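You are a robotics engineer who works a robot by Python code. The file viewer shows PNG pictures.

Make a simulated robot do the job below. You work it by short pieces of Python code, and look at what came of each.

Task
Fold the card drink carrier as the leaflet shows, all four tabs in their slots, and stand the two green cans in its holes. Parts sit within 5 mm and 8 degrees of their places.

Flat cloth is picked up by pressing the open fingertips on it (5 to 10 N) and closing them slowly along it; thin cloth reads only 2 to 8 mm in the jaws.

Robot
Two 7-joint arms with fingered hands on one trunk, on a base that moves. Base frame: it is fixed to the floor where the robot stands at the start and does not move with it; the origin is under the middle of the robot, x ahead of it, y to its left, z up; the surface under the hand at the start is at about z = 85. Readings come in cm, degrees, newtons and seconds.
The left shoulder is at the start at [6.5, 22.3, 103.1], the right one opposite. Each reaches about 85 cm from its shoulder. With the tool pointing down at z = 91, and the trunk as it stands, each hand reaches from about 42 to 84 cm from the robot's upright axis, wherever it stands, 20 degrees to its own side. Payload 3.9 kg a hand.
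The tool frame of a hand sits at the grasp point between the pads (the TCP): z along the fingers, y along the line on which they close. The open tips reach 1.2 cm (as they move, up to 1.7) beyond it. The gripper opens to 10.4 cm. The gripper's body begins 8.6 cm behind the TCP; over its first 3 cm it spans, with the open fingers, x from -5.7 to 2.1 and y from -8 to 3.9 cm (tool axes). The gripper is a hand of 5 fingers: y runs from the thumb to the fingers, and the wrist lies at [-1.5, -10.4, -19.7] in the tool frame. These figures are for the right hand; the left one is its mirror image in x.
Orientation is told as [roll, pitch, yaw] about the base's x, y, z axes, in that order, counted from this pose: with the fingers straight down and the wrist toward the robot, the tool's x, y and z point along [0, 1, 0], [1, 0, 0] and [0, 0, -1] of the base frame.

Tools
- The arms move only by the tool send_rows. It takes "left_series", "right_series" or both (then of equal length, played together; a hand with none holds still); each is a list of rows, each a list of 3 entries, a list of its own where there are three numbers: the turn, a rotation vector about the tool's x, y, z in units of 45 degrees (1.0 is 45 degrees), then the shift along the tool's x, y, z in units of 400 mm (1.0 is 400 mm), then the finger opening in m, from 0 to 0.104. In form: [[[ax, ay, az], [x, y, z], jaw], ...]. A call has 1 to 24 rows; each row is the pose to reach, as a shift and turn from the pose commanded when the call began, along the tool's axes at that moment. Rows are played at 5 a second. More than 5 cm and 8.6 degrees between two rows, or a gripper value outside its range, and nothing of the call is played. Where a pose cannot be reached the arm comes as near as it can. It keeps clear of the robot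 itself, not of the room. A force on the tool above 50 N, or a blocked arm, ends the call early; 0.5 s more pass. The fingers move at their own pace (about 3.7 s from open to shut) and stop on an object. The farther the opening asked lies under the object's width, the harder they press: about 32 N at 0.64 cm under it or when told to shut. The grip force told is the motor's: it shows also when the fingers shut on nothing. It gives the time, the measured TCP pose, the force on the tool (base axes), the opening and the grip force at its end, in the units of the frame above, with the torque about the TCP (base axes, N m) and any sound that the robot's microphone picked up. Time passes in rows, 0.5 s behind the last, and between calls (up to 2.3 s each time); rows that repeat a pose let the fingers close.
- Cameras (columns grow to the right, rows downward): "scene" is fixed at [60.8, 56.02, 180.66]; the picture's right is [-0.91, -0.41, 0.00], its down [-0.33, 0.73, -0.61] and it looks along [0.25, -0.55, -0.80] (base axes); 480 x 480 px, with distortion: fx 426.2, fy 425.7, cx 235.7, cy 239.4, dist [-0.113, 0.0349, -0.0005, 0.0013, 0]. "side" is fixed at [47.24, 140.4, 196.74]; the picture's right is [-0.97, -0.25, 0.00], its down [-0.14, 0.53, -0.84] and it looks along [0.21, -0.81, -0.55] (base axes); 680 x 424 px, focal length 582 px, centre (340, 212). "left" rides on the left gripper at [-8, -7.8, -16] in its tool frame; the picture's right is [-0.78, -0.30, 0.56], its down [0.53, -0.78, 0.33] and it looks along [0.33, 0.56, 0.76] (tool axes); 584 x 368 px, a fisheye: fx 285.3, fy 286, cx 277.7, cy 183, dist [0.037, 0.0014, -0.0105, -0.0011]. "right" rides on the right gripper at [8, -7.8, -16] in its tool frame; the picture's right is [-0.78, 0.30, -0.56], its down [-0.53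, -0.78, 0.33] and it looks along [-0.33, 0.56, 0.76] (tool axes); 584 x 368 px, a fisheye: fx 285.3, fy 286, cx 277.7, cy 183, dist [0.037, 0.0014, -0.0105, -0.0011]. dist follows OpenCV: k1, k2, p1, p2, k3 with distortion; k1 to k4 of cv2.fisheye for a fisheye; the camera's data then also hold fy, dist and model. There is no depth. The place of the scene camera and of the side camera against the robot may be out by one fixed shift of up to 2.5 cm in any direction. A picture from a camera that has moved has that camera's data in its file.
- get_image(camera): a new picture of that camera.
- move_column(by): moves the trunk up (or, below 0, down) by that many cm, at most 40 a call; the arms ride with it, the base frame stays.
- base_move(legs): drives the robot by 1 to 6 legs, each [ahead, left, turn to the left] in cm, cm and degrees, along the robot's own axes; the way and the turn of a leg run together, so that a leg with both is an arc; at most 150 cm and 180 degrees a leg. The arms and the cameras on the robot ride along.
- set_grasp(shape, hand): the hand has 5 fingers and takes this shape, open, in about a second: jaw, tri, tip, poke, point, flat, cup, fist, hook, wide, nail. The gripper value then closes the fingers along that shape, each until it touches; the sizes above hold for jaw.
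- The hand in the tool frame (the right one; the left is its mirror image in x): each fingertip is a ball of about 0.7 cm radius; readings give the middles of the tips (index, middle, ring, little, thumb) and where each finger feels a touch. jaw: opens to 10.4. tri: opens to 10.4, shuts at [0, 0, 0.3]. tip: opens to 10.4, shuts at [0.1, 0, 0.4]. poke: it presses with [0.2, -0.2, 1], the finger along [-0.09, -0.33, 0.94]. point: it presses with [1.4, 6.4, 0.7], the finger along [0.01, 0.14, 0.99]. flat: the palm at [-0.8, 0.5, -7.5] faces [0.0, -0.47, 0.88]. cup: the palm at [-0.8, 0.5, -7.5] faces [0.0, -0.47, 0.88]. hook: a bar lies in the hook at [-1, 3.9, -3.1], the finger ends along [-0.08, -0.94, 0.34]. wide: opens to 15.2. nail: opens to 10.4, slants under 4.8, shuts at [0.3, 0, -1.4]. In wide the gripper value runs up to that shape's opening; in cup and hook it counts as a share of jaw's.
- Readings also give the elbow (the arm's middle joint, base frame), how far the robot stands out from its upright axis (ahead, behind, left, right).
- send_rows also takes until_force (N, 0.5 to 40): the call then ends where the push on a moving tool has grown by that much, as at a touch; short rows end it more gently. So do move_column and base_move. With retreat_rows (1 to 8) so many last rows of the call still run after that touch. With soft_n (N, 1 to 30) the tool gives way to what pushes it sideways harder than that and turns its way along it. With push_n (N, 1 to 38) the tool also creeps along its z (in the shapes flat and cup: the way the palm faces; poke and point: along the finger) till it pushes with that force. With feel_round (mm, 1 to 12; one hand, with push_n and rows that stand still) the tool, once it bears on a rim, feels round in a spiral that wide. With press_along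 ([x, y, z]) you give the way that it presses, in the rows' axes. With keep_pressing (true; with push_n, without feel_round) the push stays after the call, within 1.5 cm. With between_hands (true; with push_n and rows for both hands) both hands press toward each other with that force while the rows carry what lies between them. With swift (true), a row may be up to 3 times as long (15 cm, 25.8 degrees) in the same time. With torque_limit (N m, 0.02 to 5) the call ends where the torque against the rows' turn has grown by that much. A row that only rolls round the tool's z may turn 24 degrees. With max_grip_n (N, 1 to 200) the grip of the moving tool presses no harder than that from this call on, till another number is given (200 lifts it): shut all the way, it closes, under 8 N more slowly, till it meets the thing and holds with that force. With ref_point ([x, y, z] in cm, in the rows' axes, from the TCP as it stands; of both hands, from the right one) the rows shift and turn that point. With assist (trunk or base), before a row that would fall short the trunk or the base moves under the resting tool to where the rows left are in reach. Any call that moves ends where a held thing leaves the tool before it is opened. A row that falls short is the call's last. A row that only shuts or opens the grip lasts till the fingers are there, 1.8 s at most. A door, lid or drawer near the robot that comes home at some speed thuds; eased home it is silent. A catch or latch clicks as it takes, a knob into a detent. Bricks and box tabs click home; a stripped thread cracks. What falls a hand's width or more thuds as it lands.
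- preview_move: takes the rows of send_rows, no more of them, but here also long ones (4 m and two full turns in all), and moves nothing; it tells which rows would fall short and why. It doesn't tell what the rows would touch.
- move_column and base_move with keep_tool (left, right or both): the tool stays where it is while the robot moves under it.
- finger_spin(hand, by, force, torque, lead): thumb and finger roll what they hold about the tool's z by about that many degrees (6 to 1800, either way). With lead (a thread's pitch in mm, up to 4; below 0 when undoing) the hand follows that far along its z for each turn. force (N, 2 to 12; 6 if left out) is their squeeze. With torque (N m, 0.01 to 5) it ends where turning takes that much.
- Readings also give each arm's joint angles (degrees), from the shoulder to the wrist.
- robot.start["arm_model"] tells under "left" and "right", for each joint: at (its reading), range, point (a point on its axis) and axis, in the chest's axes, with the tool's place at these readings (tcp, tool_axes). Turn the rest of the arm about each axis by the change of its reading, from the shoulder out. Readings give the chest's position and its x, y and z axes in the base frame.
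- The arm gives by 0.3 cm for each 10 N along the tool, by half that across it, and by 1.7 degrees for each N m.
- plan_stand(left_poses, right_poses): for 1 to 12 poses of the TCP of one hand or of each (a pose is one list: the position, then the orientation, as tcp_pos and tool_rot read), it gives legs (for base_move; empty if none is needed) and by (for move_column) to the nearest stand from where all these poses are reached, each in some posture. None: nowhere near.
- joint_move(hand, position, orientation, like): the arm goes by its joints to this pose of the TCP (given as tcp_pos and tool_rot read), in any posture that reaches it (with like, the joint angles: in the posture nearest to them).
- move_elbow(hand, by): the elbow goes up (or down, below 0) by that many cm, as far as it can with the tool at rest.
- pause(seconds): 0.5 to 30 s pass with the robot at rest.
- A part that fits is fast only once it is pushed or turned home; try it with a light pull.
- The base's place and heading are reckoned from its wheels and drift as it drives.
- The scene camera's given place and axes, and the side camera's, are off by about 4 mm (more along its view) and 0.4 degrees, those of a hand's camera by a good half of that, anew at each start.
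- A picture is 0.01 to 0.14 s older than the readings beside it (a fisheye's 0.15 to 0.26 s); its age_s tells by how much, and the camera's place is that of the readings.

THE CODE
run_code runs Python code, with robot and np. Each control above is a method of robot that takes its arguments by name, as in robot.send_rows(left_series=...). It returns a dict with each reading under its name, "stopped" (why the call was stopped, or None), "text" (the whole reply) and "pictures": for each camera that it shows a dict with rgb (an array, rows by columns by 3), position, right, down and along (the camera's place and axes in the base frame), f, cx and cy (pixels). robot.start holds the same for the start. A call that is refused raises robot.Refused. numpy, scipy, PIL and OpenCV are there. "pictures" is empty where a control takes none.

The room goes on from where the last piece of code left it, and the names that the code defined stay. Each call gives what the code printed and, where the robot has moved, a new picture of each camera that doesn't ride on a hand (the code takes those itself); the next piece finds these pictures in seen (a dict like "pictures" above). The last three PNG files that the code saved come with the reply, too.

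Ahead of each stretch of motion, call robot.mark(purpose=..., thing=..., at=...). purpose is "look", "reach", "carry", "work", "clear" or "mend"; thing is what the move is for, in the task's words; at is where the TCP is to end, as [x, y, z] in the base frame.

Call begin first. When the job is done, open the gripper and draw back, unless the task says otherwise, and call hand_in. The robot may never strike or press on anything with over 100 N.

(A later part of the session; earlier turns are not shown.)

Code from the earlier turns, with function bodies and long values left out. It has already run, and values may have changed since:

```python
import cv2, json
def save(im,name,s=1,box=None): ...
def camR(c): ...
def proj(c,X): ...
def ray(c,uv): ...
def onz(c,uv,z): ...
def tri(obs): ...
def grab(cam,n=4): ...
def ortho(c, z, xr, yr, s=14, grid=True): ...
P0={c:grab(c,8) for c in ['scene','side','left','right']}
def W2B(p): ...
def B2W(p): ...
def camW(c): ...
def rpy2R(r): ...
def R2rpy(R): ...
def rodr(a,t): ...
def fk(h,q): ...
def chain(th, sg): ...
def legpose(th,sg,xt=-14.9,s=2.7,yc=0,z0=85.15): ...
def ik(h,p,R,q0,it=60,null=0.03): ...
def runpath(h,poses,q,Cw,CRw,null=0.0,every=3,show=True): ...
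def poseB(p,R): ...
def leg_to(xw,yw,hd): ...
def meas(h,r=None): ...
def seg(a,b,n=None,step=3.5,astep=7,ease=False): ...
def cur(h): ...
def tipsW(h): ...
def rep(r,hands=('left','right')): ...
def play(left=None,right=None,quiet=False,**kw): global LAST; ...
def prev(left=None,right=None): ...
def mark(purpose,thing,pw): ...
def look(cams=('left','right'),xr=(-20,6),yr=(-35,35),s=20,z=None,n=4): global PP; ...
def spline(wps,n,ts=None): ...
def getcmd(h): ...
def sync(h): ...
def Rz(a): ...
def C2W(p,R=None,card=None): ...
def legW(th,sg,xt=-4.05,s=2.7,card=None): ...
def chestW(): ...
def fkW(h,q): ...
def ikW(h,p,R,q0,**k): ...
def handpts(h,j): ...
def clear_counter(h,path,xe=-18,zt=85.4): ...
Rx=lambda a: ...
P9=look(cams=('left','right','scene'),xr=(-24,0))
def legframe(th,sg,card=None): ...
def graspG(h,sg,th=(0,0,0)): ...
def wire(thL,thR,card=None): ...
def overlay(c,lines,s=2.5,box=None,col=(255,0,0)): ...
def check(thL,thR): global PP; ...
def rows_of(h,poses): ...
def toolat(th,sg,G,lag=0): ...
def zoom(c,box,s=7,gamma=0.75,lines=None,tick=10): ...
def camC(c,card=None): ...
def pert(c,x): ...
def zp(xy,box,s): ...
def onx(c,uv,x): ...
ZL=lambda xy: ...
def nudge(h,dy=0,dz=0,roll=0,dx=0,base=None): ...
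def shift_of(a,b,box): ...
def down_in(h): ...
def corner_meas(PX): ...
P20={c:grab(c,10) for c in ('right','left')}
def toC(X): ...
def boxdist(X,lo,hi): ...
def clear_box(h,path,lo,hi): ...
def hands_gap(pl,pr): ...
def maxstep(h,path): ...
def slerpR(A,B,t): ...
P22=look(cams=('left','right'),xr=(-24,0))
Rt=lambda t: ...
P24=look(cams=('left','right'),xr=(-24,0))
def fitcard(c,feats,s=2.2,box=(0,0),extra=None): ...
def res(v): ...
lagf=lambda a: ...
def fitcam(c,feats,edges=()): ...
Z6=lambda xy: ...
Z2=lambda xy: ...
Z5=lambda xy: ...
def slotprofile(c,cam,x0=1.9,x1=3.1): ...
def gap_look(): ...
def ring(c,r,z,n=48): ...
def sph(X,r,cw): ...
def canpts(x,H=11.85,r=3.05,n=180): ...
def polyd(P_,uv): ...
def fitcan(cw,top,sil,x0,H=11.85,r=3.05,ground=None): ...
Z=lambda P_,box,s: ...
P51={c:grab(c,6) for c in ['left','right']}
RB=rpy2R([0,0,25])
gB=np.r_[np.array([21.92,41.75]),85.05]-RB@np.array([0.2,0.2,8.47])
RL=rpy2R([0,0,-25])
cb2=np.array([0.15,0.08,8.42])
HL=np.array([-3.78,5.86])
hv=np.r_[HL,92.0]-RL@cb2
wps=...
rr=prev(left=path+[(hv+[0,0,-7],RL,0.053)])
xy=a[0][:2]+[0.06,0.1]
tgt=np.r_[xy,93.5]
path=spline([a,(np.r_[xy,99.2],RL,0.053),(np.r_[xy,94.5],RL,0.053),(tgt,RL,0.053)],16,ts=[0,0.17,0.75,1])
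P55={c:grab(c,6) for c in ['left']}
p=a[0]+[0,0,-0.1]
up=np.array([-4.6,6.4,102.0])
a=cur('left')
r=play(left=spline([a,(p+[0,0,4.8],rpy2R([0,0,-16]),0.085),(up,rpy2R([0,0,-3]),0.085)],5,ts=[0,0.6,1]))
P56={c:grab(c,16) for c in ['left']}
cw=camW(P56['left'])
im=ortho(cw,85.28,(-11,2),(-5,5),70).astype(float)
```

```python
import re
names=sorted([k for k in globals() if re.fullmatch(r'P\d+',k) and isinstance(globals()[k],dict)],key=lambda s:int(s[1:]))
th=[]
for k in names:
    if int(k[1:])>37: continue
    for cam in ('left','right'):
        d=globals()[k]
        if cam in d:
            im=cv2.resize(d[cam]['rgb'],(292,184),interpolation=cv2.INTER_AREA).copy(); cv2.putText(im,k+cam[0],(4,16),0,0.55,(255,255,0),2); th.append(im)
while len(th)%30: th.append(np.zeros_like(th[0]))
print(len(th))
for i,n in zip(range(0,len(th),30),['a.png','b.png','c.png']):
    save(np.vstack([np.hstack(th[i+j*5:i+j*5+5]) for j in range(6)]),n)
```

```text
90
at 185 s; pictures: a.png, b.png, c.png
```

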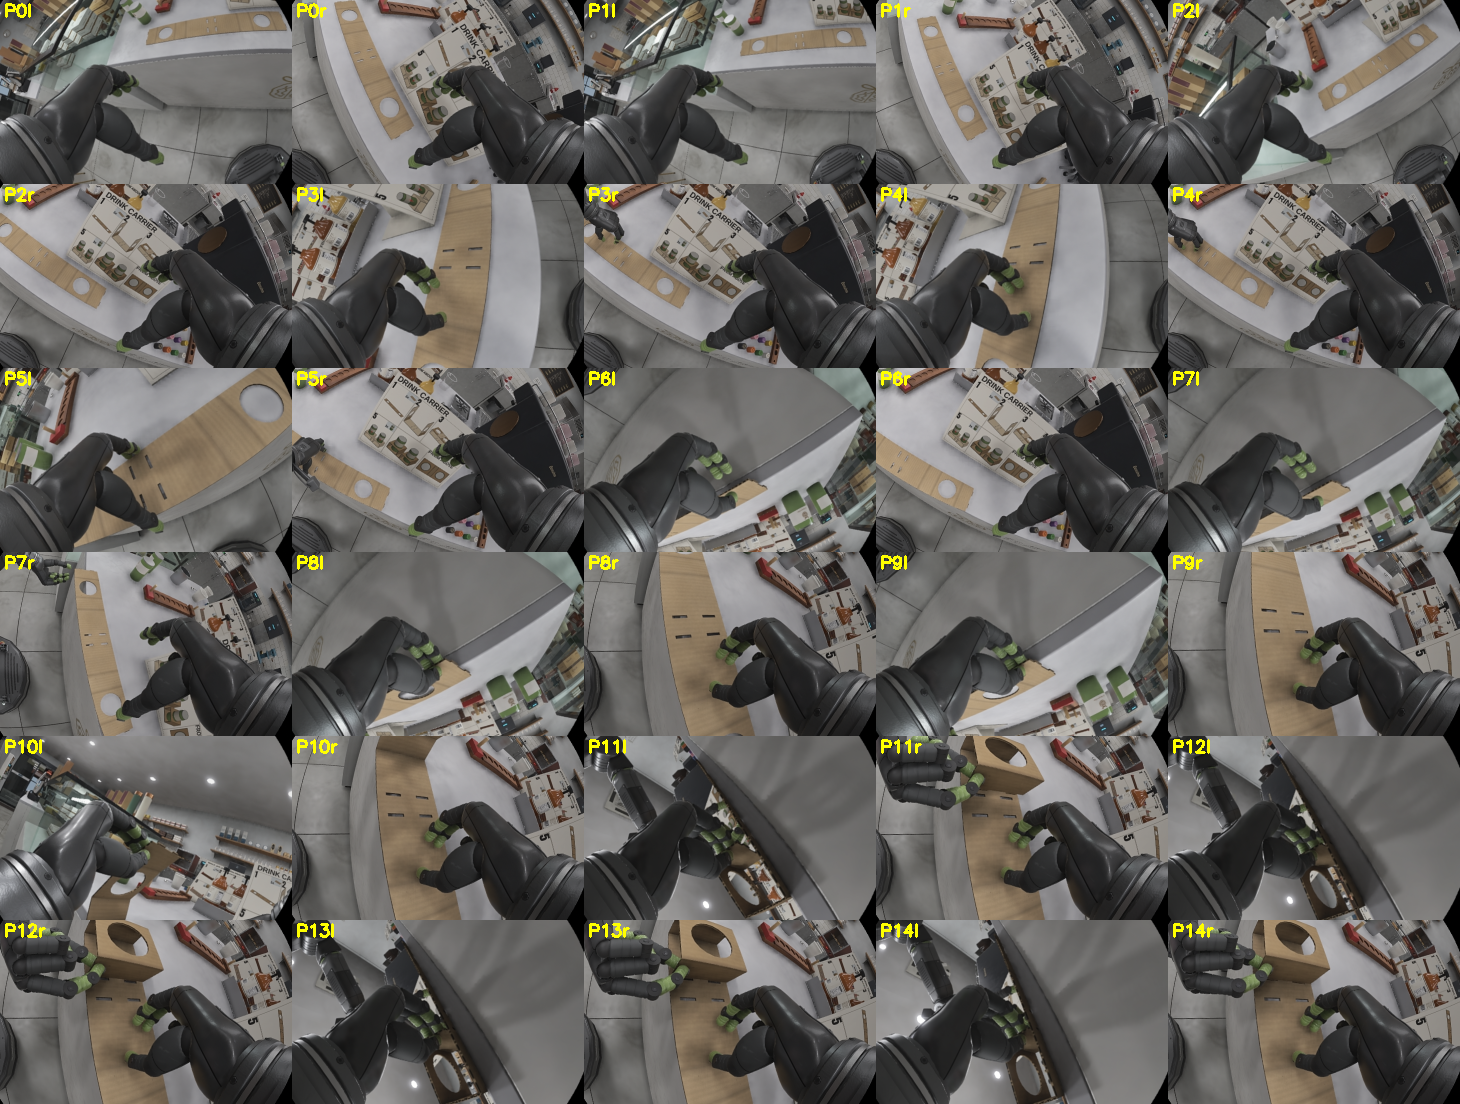

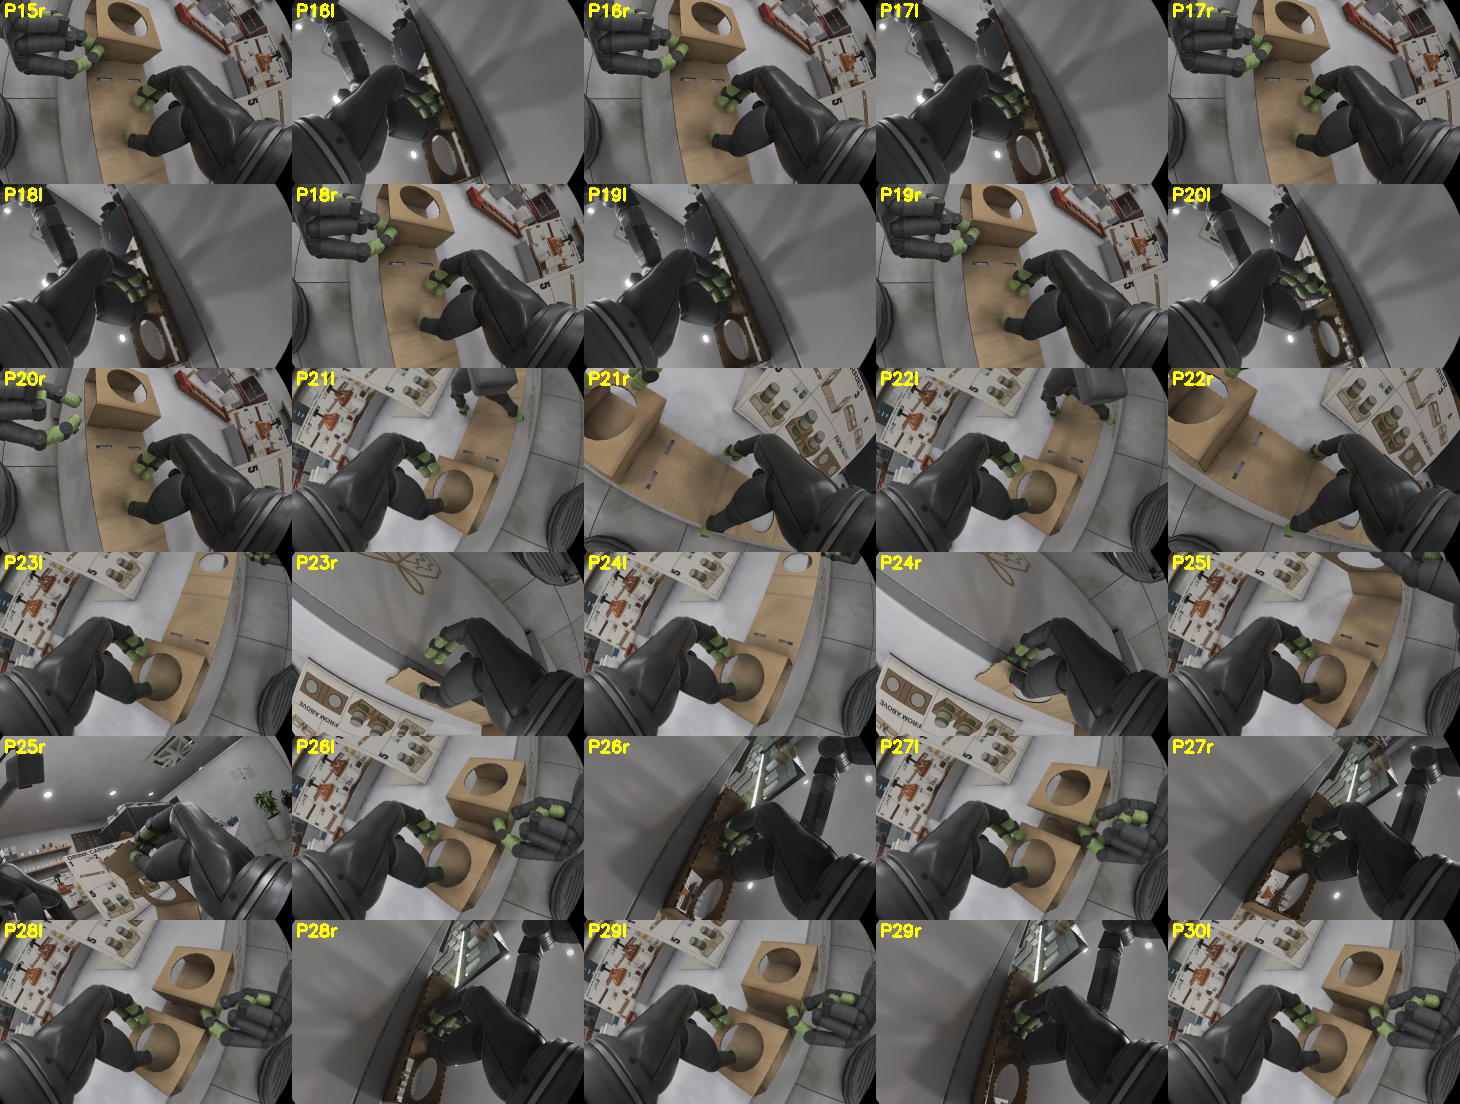

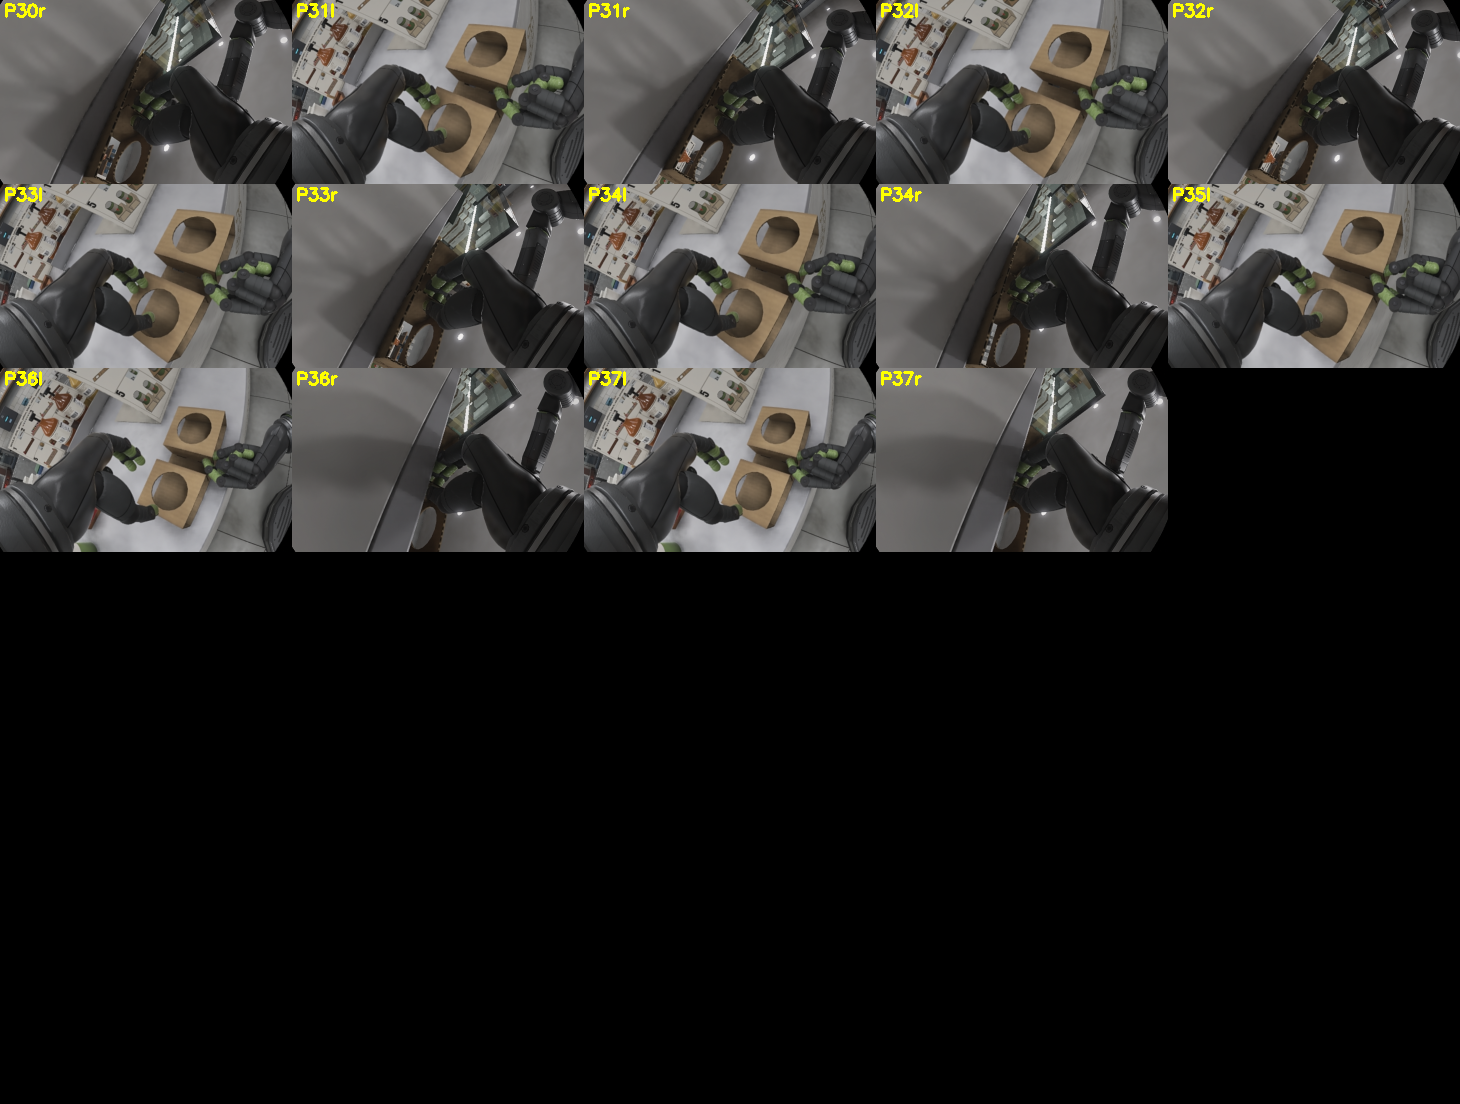

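```python
def enh(im,lo=15,g=2.0): return np.clip((im.astype(float)-lo)*g,0,255).astype(np.uint8)
ims=[enh(ortho(camW(P_[cam]),85.28,(-17,-5),(-4.5,3.5),60),15,g) for P_,cam,g in [(P9,'right',1.4),(P20,'right',1.7),(P22,'right',1.7)]]
save(np.hstack(ims),'a.png')
ims=[enh(ortho(camW(P_[cam]),85.28,(-10,2),(-4,4),60),15,g) for P_,cam,g in [(P51,'left',2.6),(P55,'left',2.4),(P56,'left',2.6)]]
save(np.hstack(ims),'b.png')
save(np.hstack([zoom(P24['right'],(170,200,290,300),6,0.8),zoom(P22['right'],(40,70,200,170),6,0.7)]),'c.png')
for P_,cam in [(P9,'right'),(P20,'right'),(P22,'right'),(P51,'left'),(P55,'left')]: print(camW(P_[cam])['position'])
```

```text
[-20.33 -10.47 102.62]
[-20.48 -10.29 102.4 ]
[-17.77  -2.49 102.65]
[-15.55  -8.75 109.96]
[-14.39   1.8  109.78]
at 185 s; pictures: a.png, b.png, c.png
```

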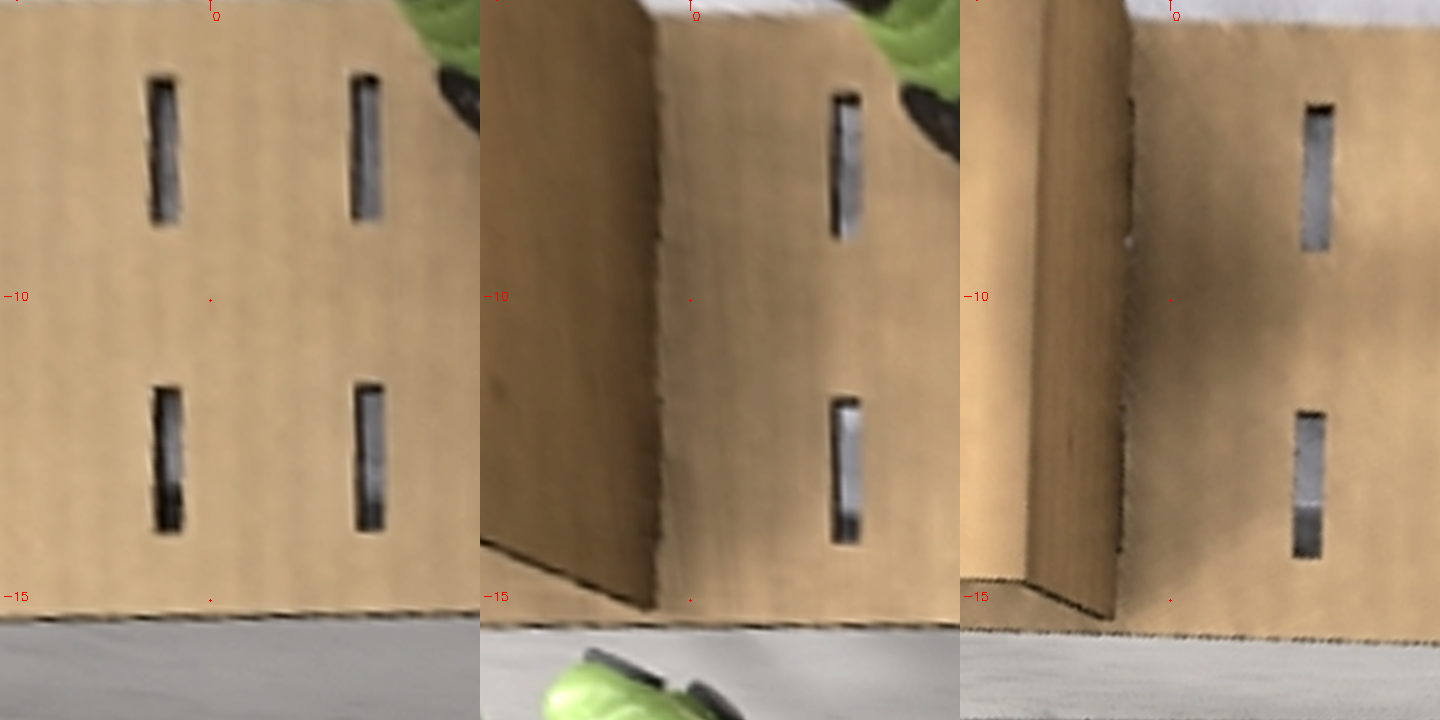

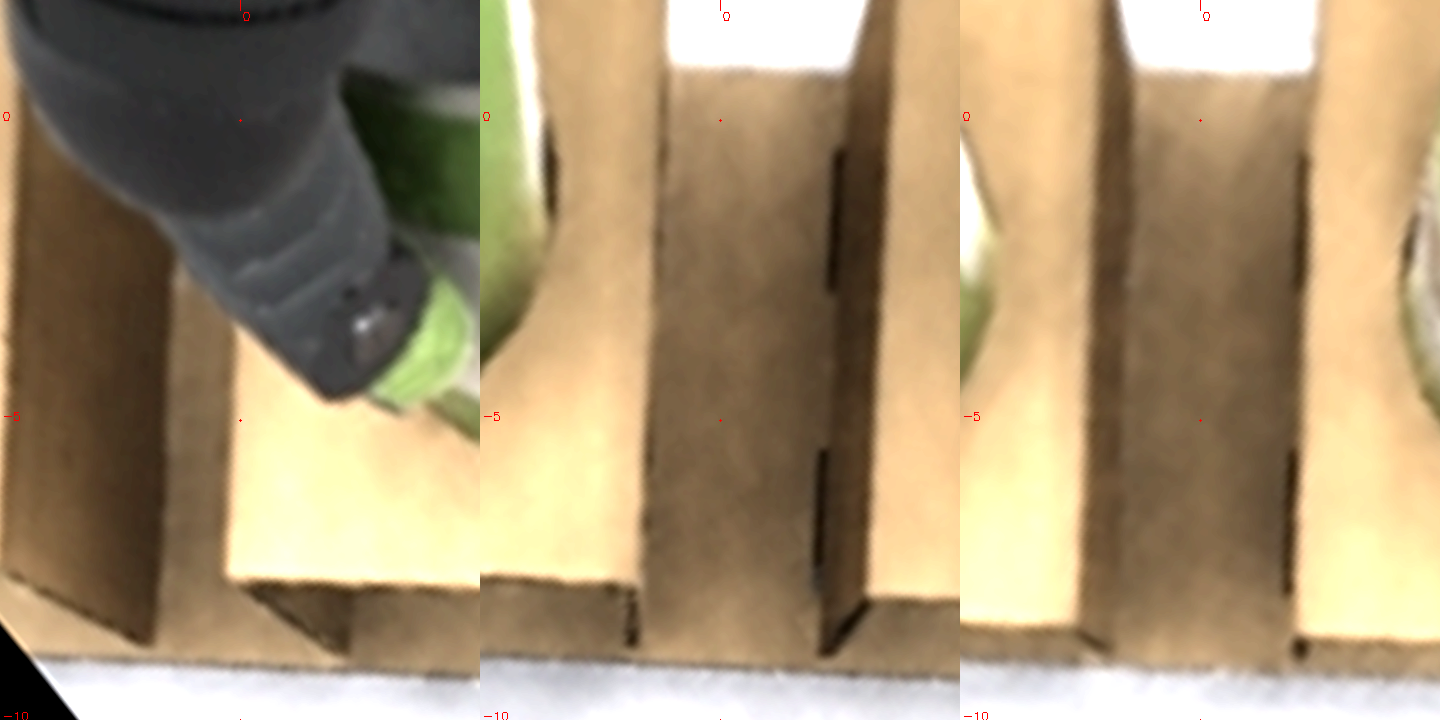

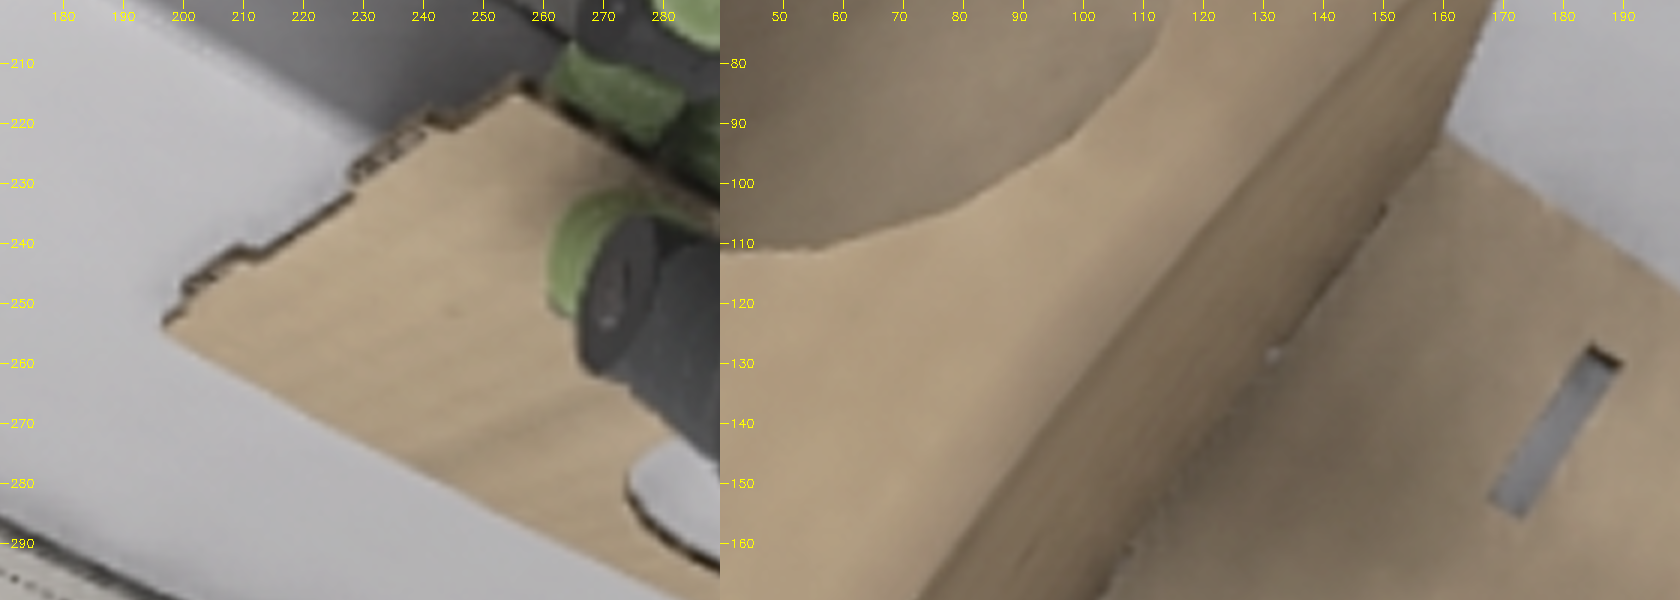

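```python
mark('clear','drink carrier with both cans',cur('left')[0]+[-22,0,0])
r=robot.base_move(legs=[[-22,0,0]]); LAST=r
sync('left'); sync('right'); rep(r)
P57={c:grab(c,12) for c in ['left','right','scene']}
save(zoom(P57['left'],(250,10,450,160),6,0.7),'a.png')
save(np.rot90(zoom(P57['right'],(240,50,370,200),7,0.7)).copy(),'b.png')
save(np.hstack([P0['scene']['rgb'],P57['scene']['rgb']]),'c.png',1.7)
```

```text
t 187.3 stopped: None
left pW [-27.06   6.39 101.98] rpyW [ 0.1 -0.1 -2.9] dcmd [-0.09 -0.1   0.1 ] drot [ 0.1 -0.1 -0. ] F [0.3  0.45 0.6 ] M [0.03 0.01 0.01] open 8.56 grip 0.1 q [82.4, 40.4, -60.3, 128.8, 59.0, -104.7, 71.5]
right pW [-26.92 -35.21  98.04] rpyW [-35.1  -0.1  85.1] dcmd [-0.19 -0.11  0.07] drot [ 0. -0.  0.] F [-0.34  0.5   0.  ] M [-0.01 -0.03  0.02] open 1.7 grip 0.0 q [117.9, 89.2, -112.1, 125.5, 103.6, -43.4, -65.4]
at 187 s; pictures: scene, side, a.png, b.png, c.png
```

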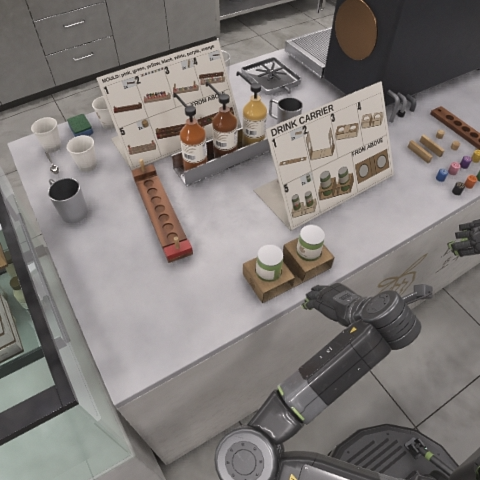

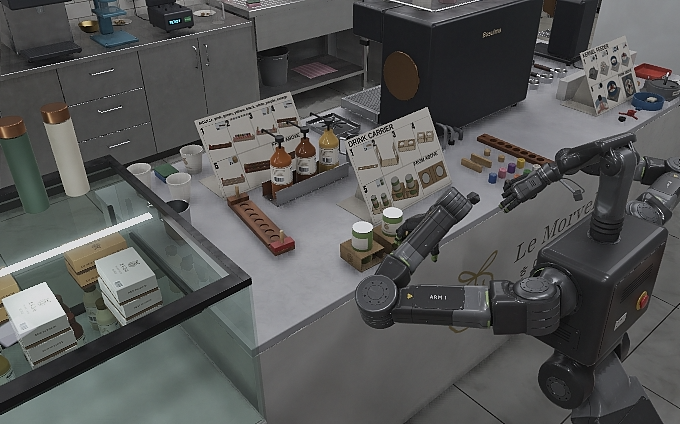

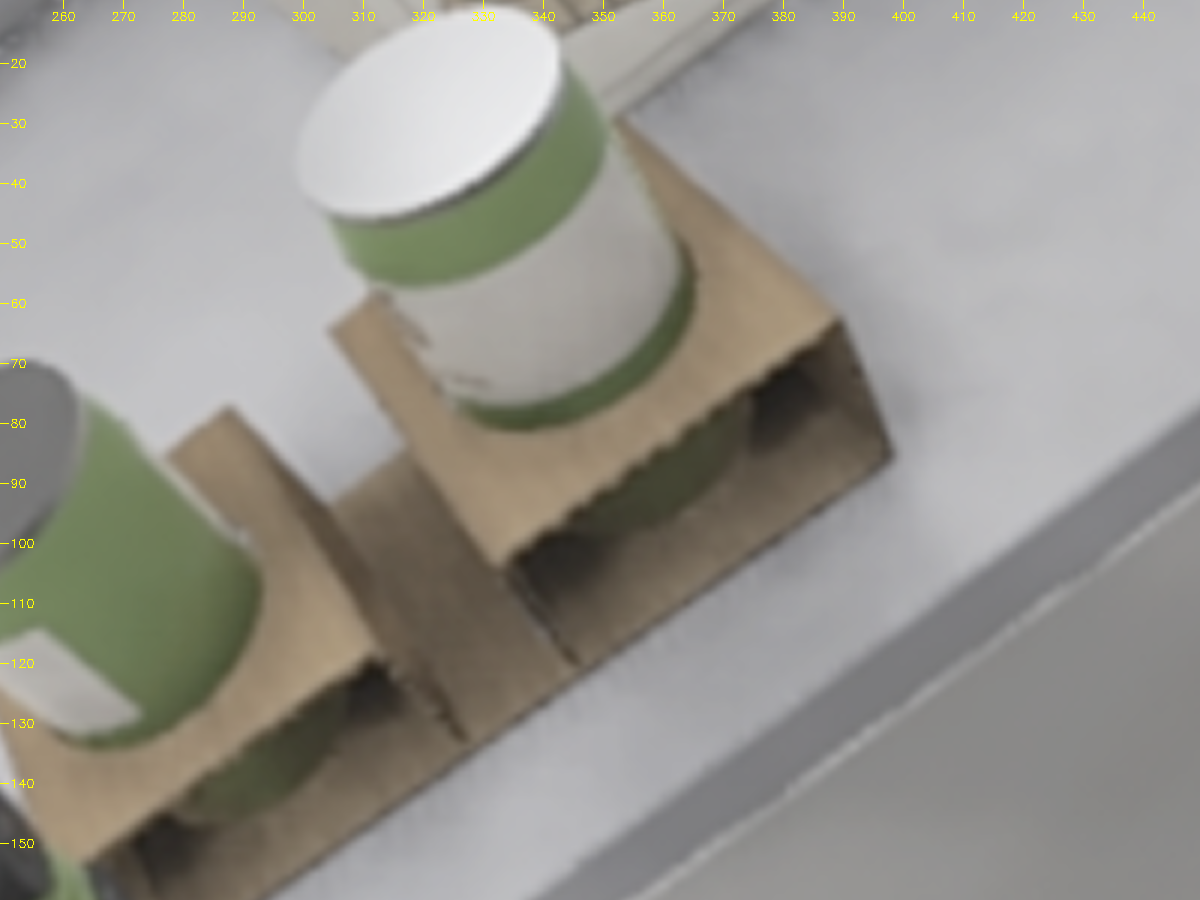

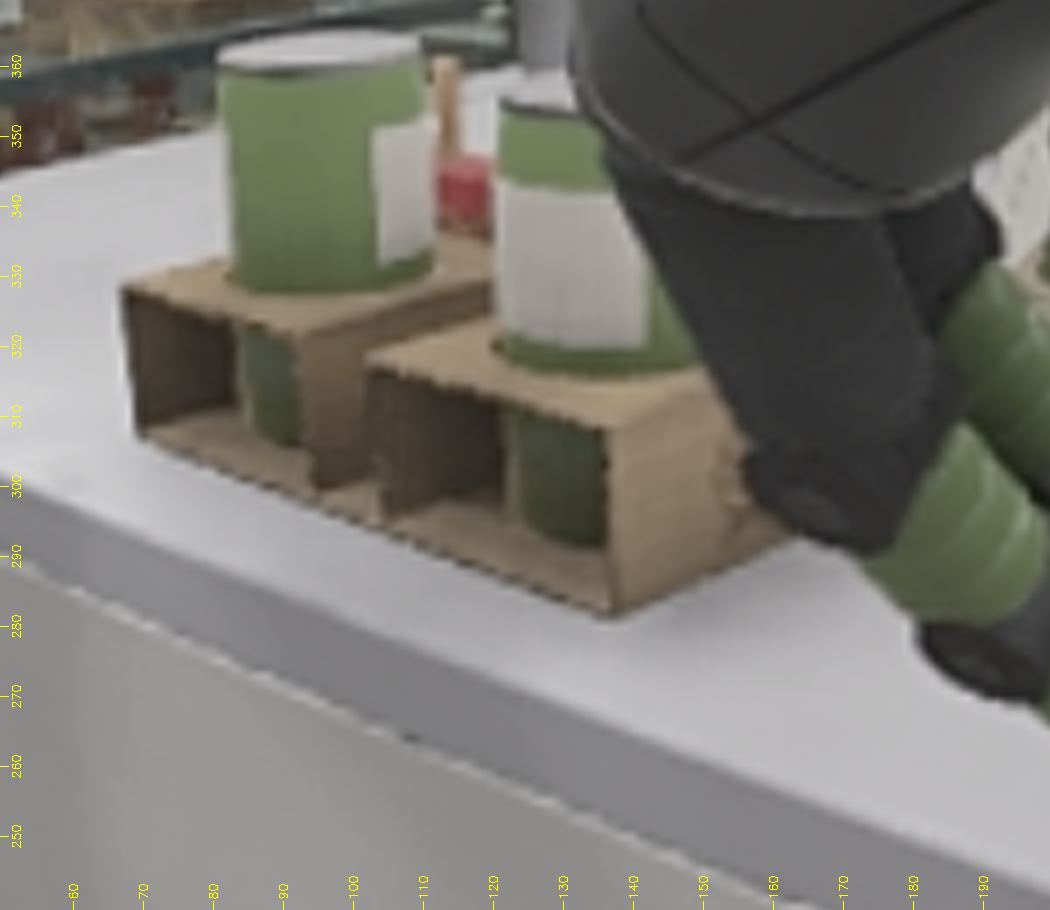

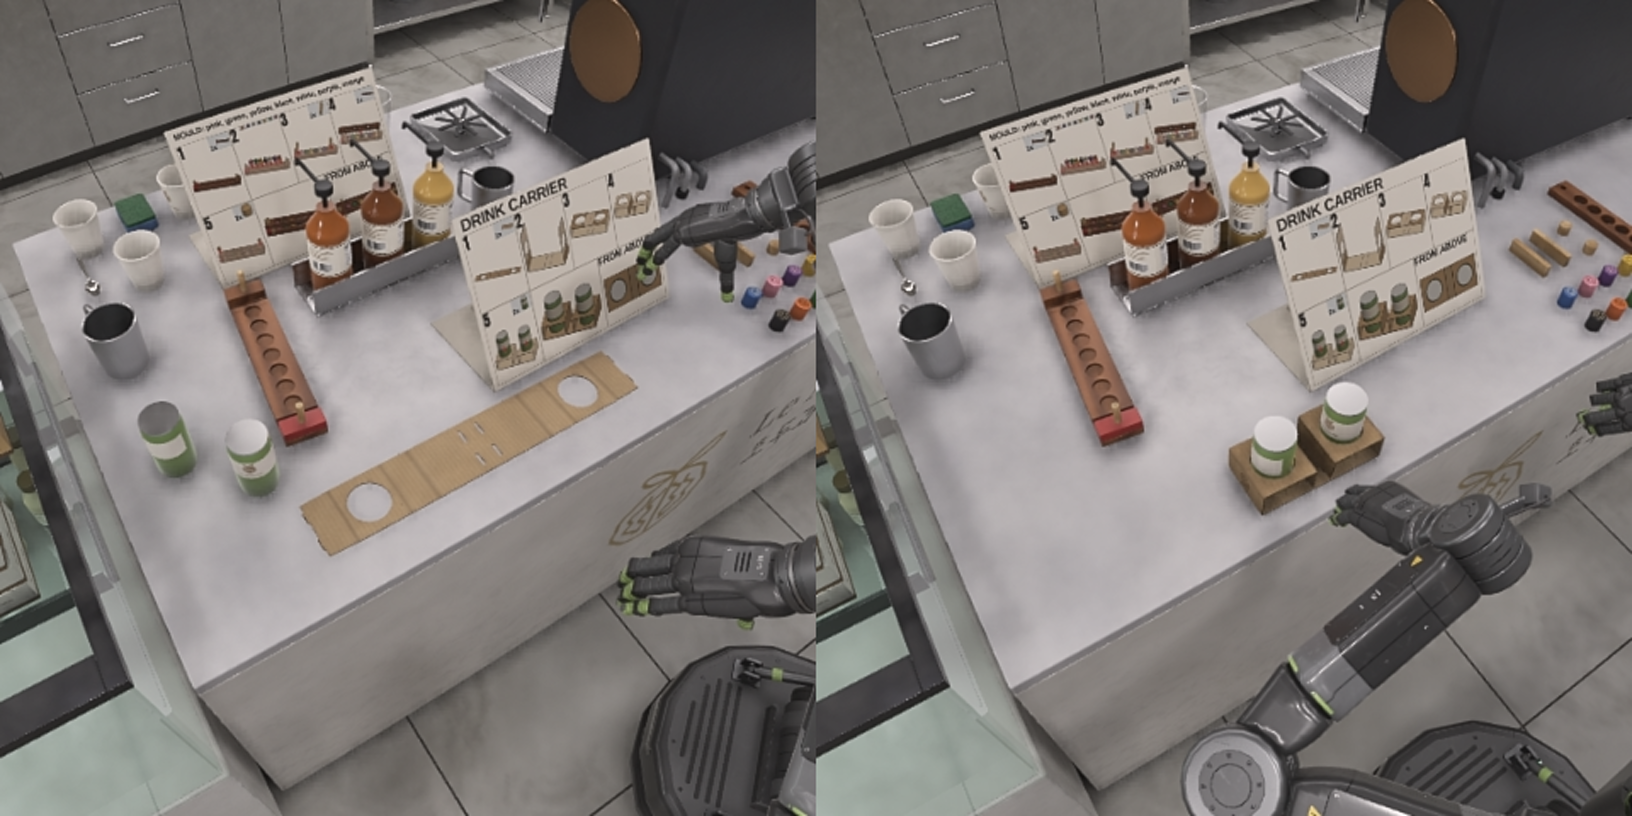

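Request:
hand_in()

```text
Handed in.
```

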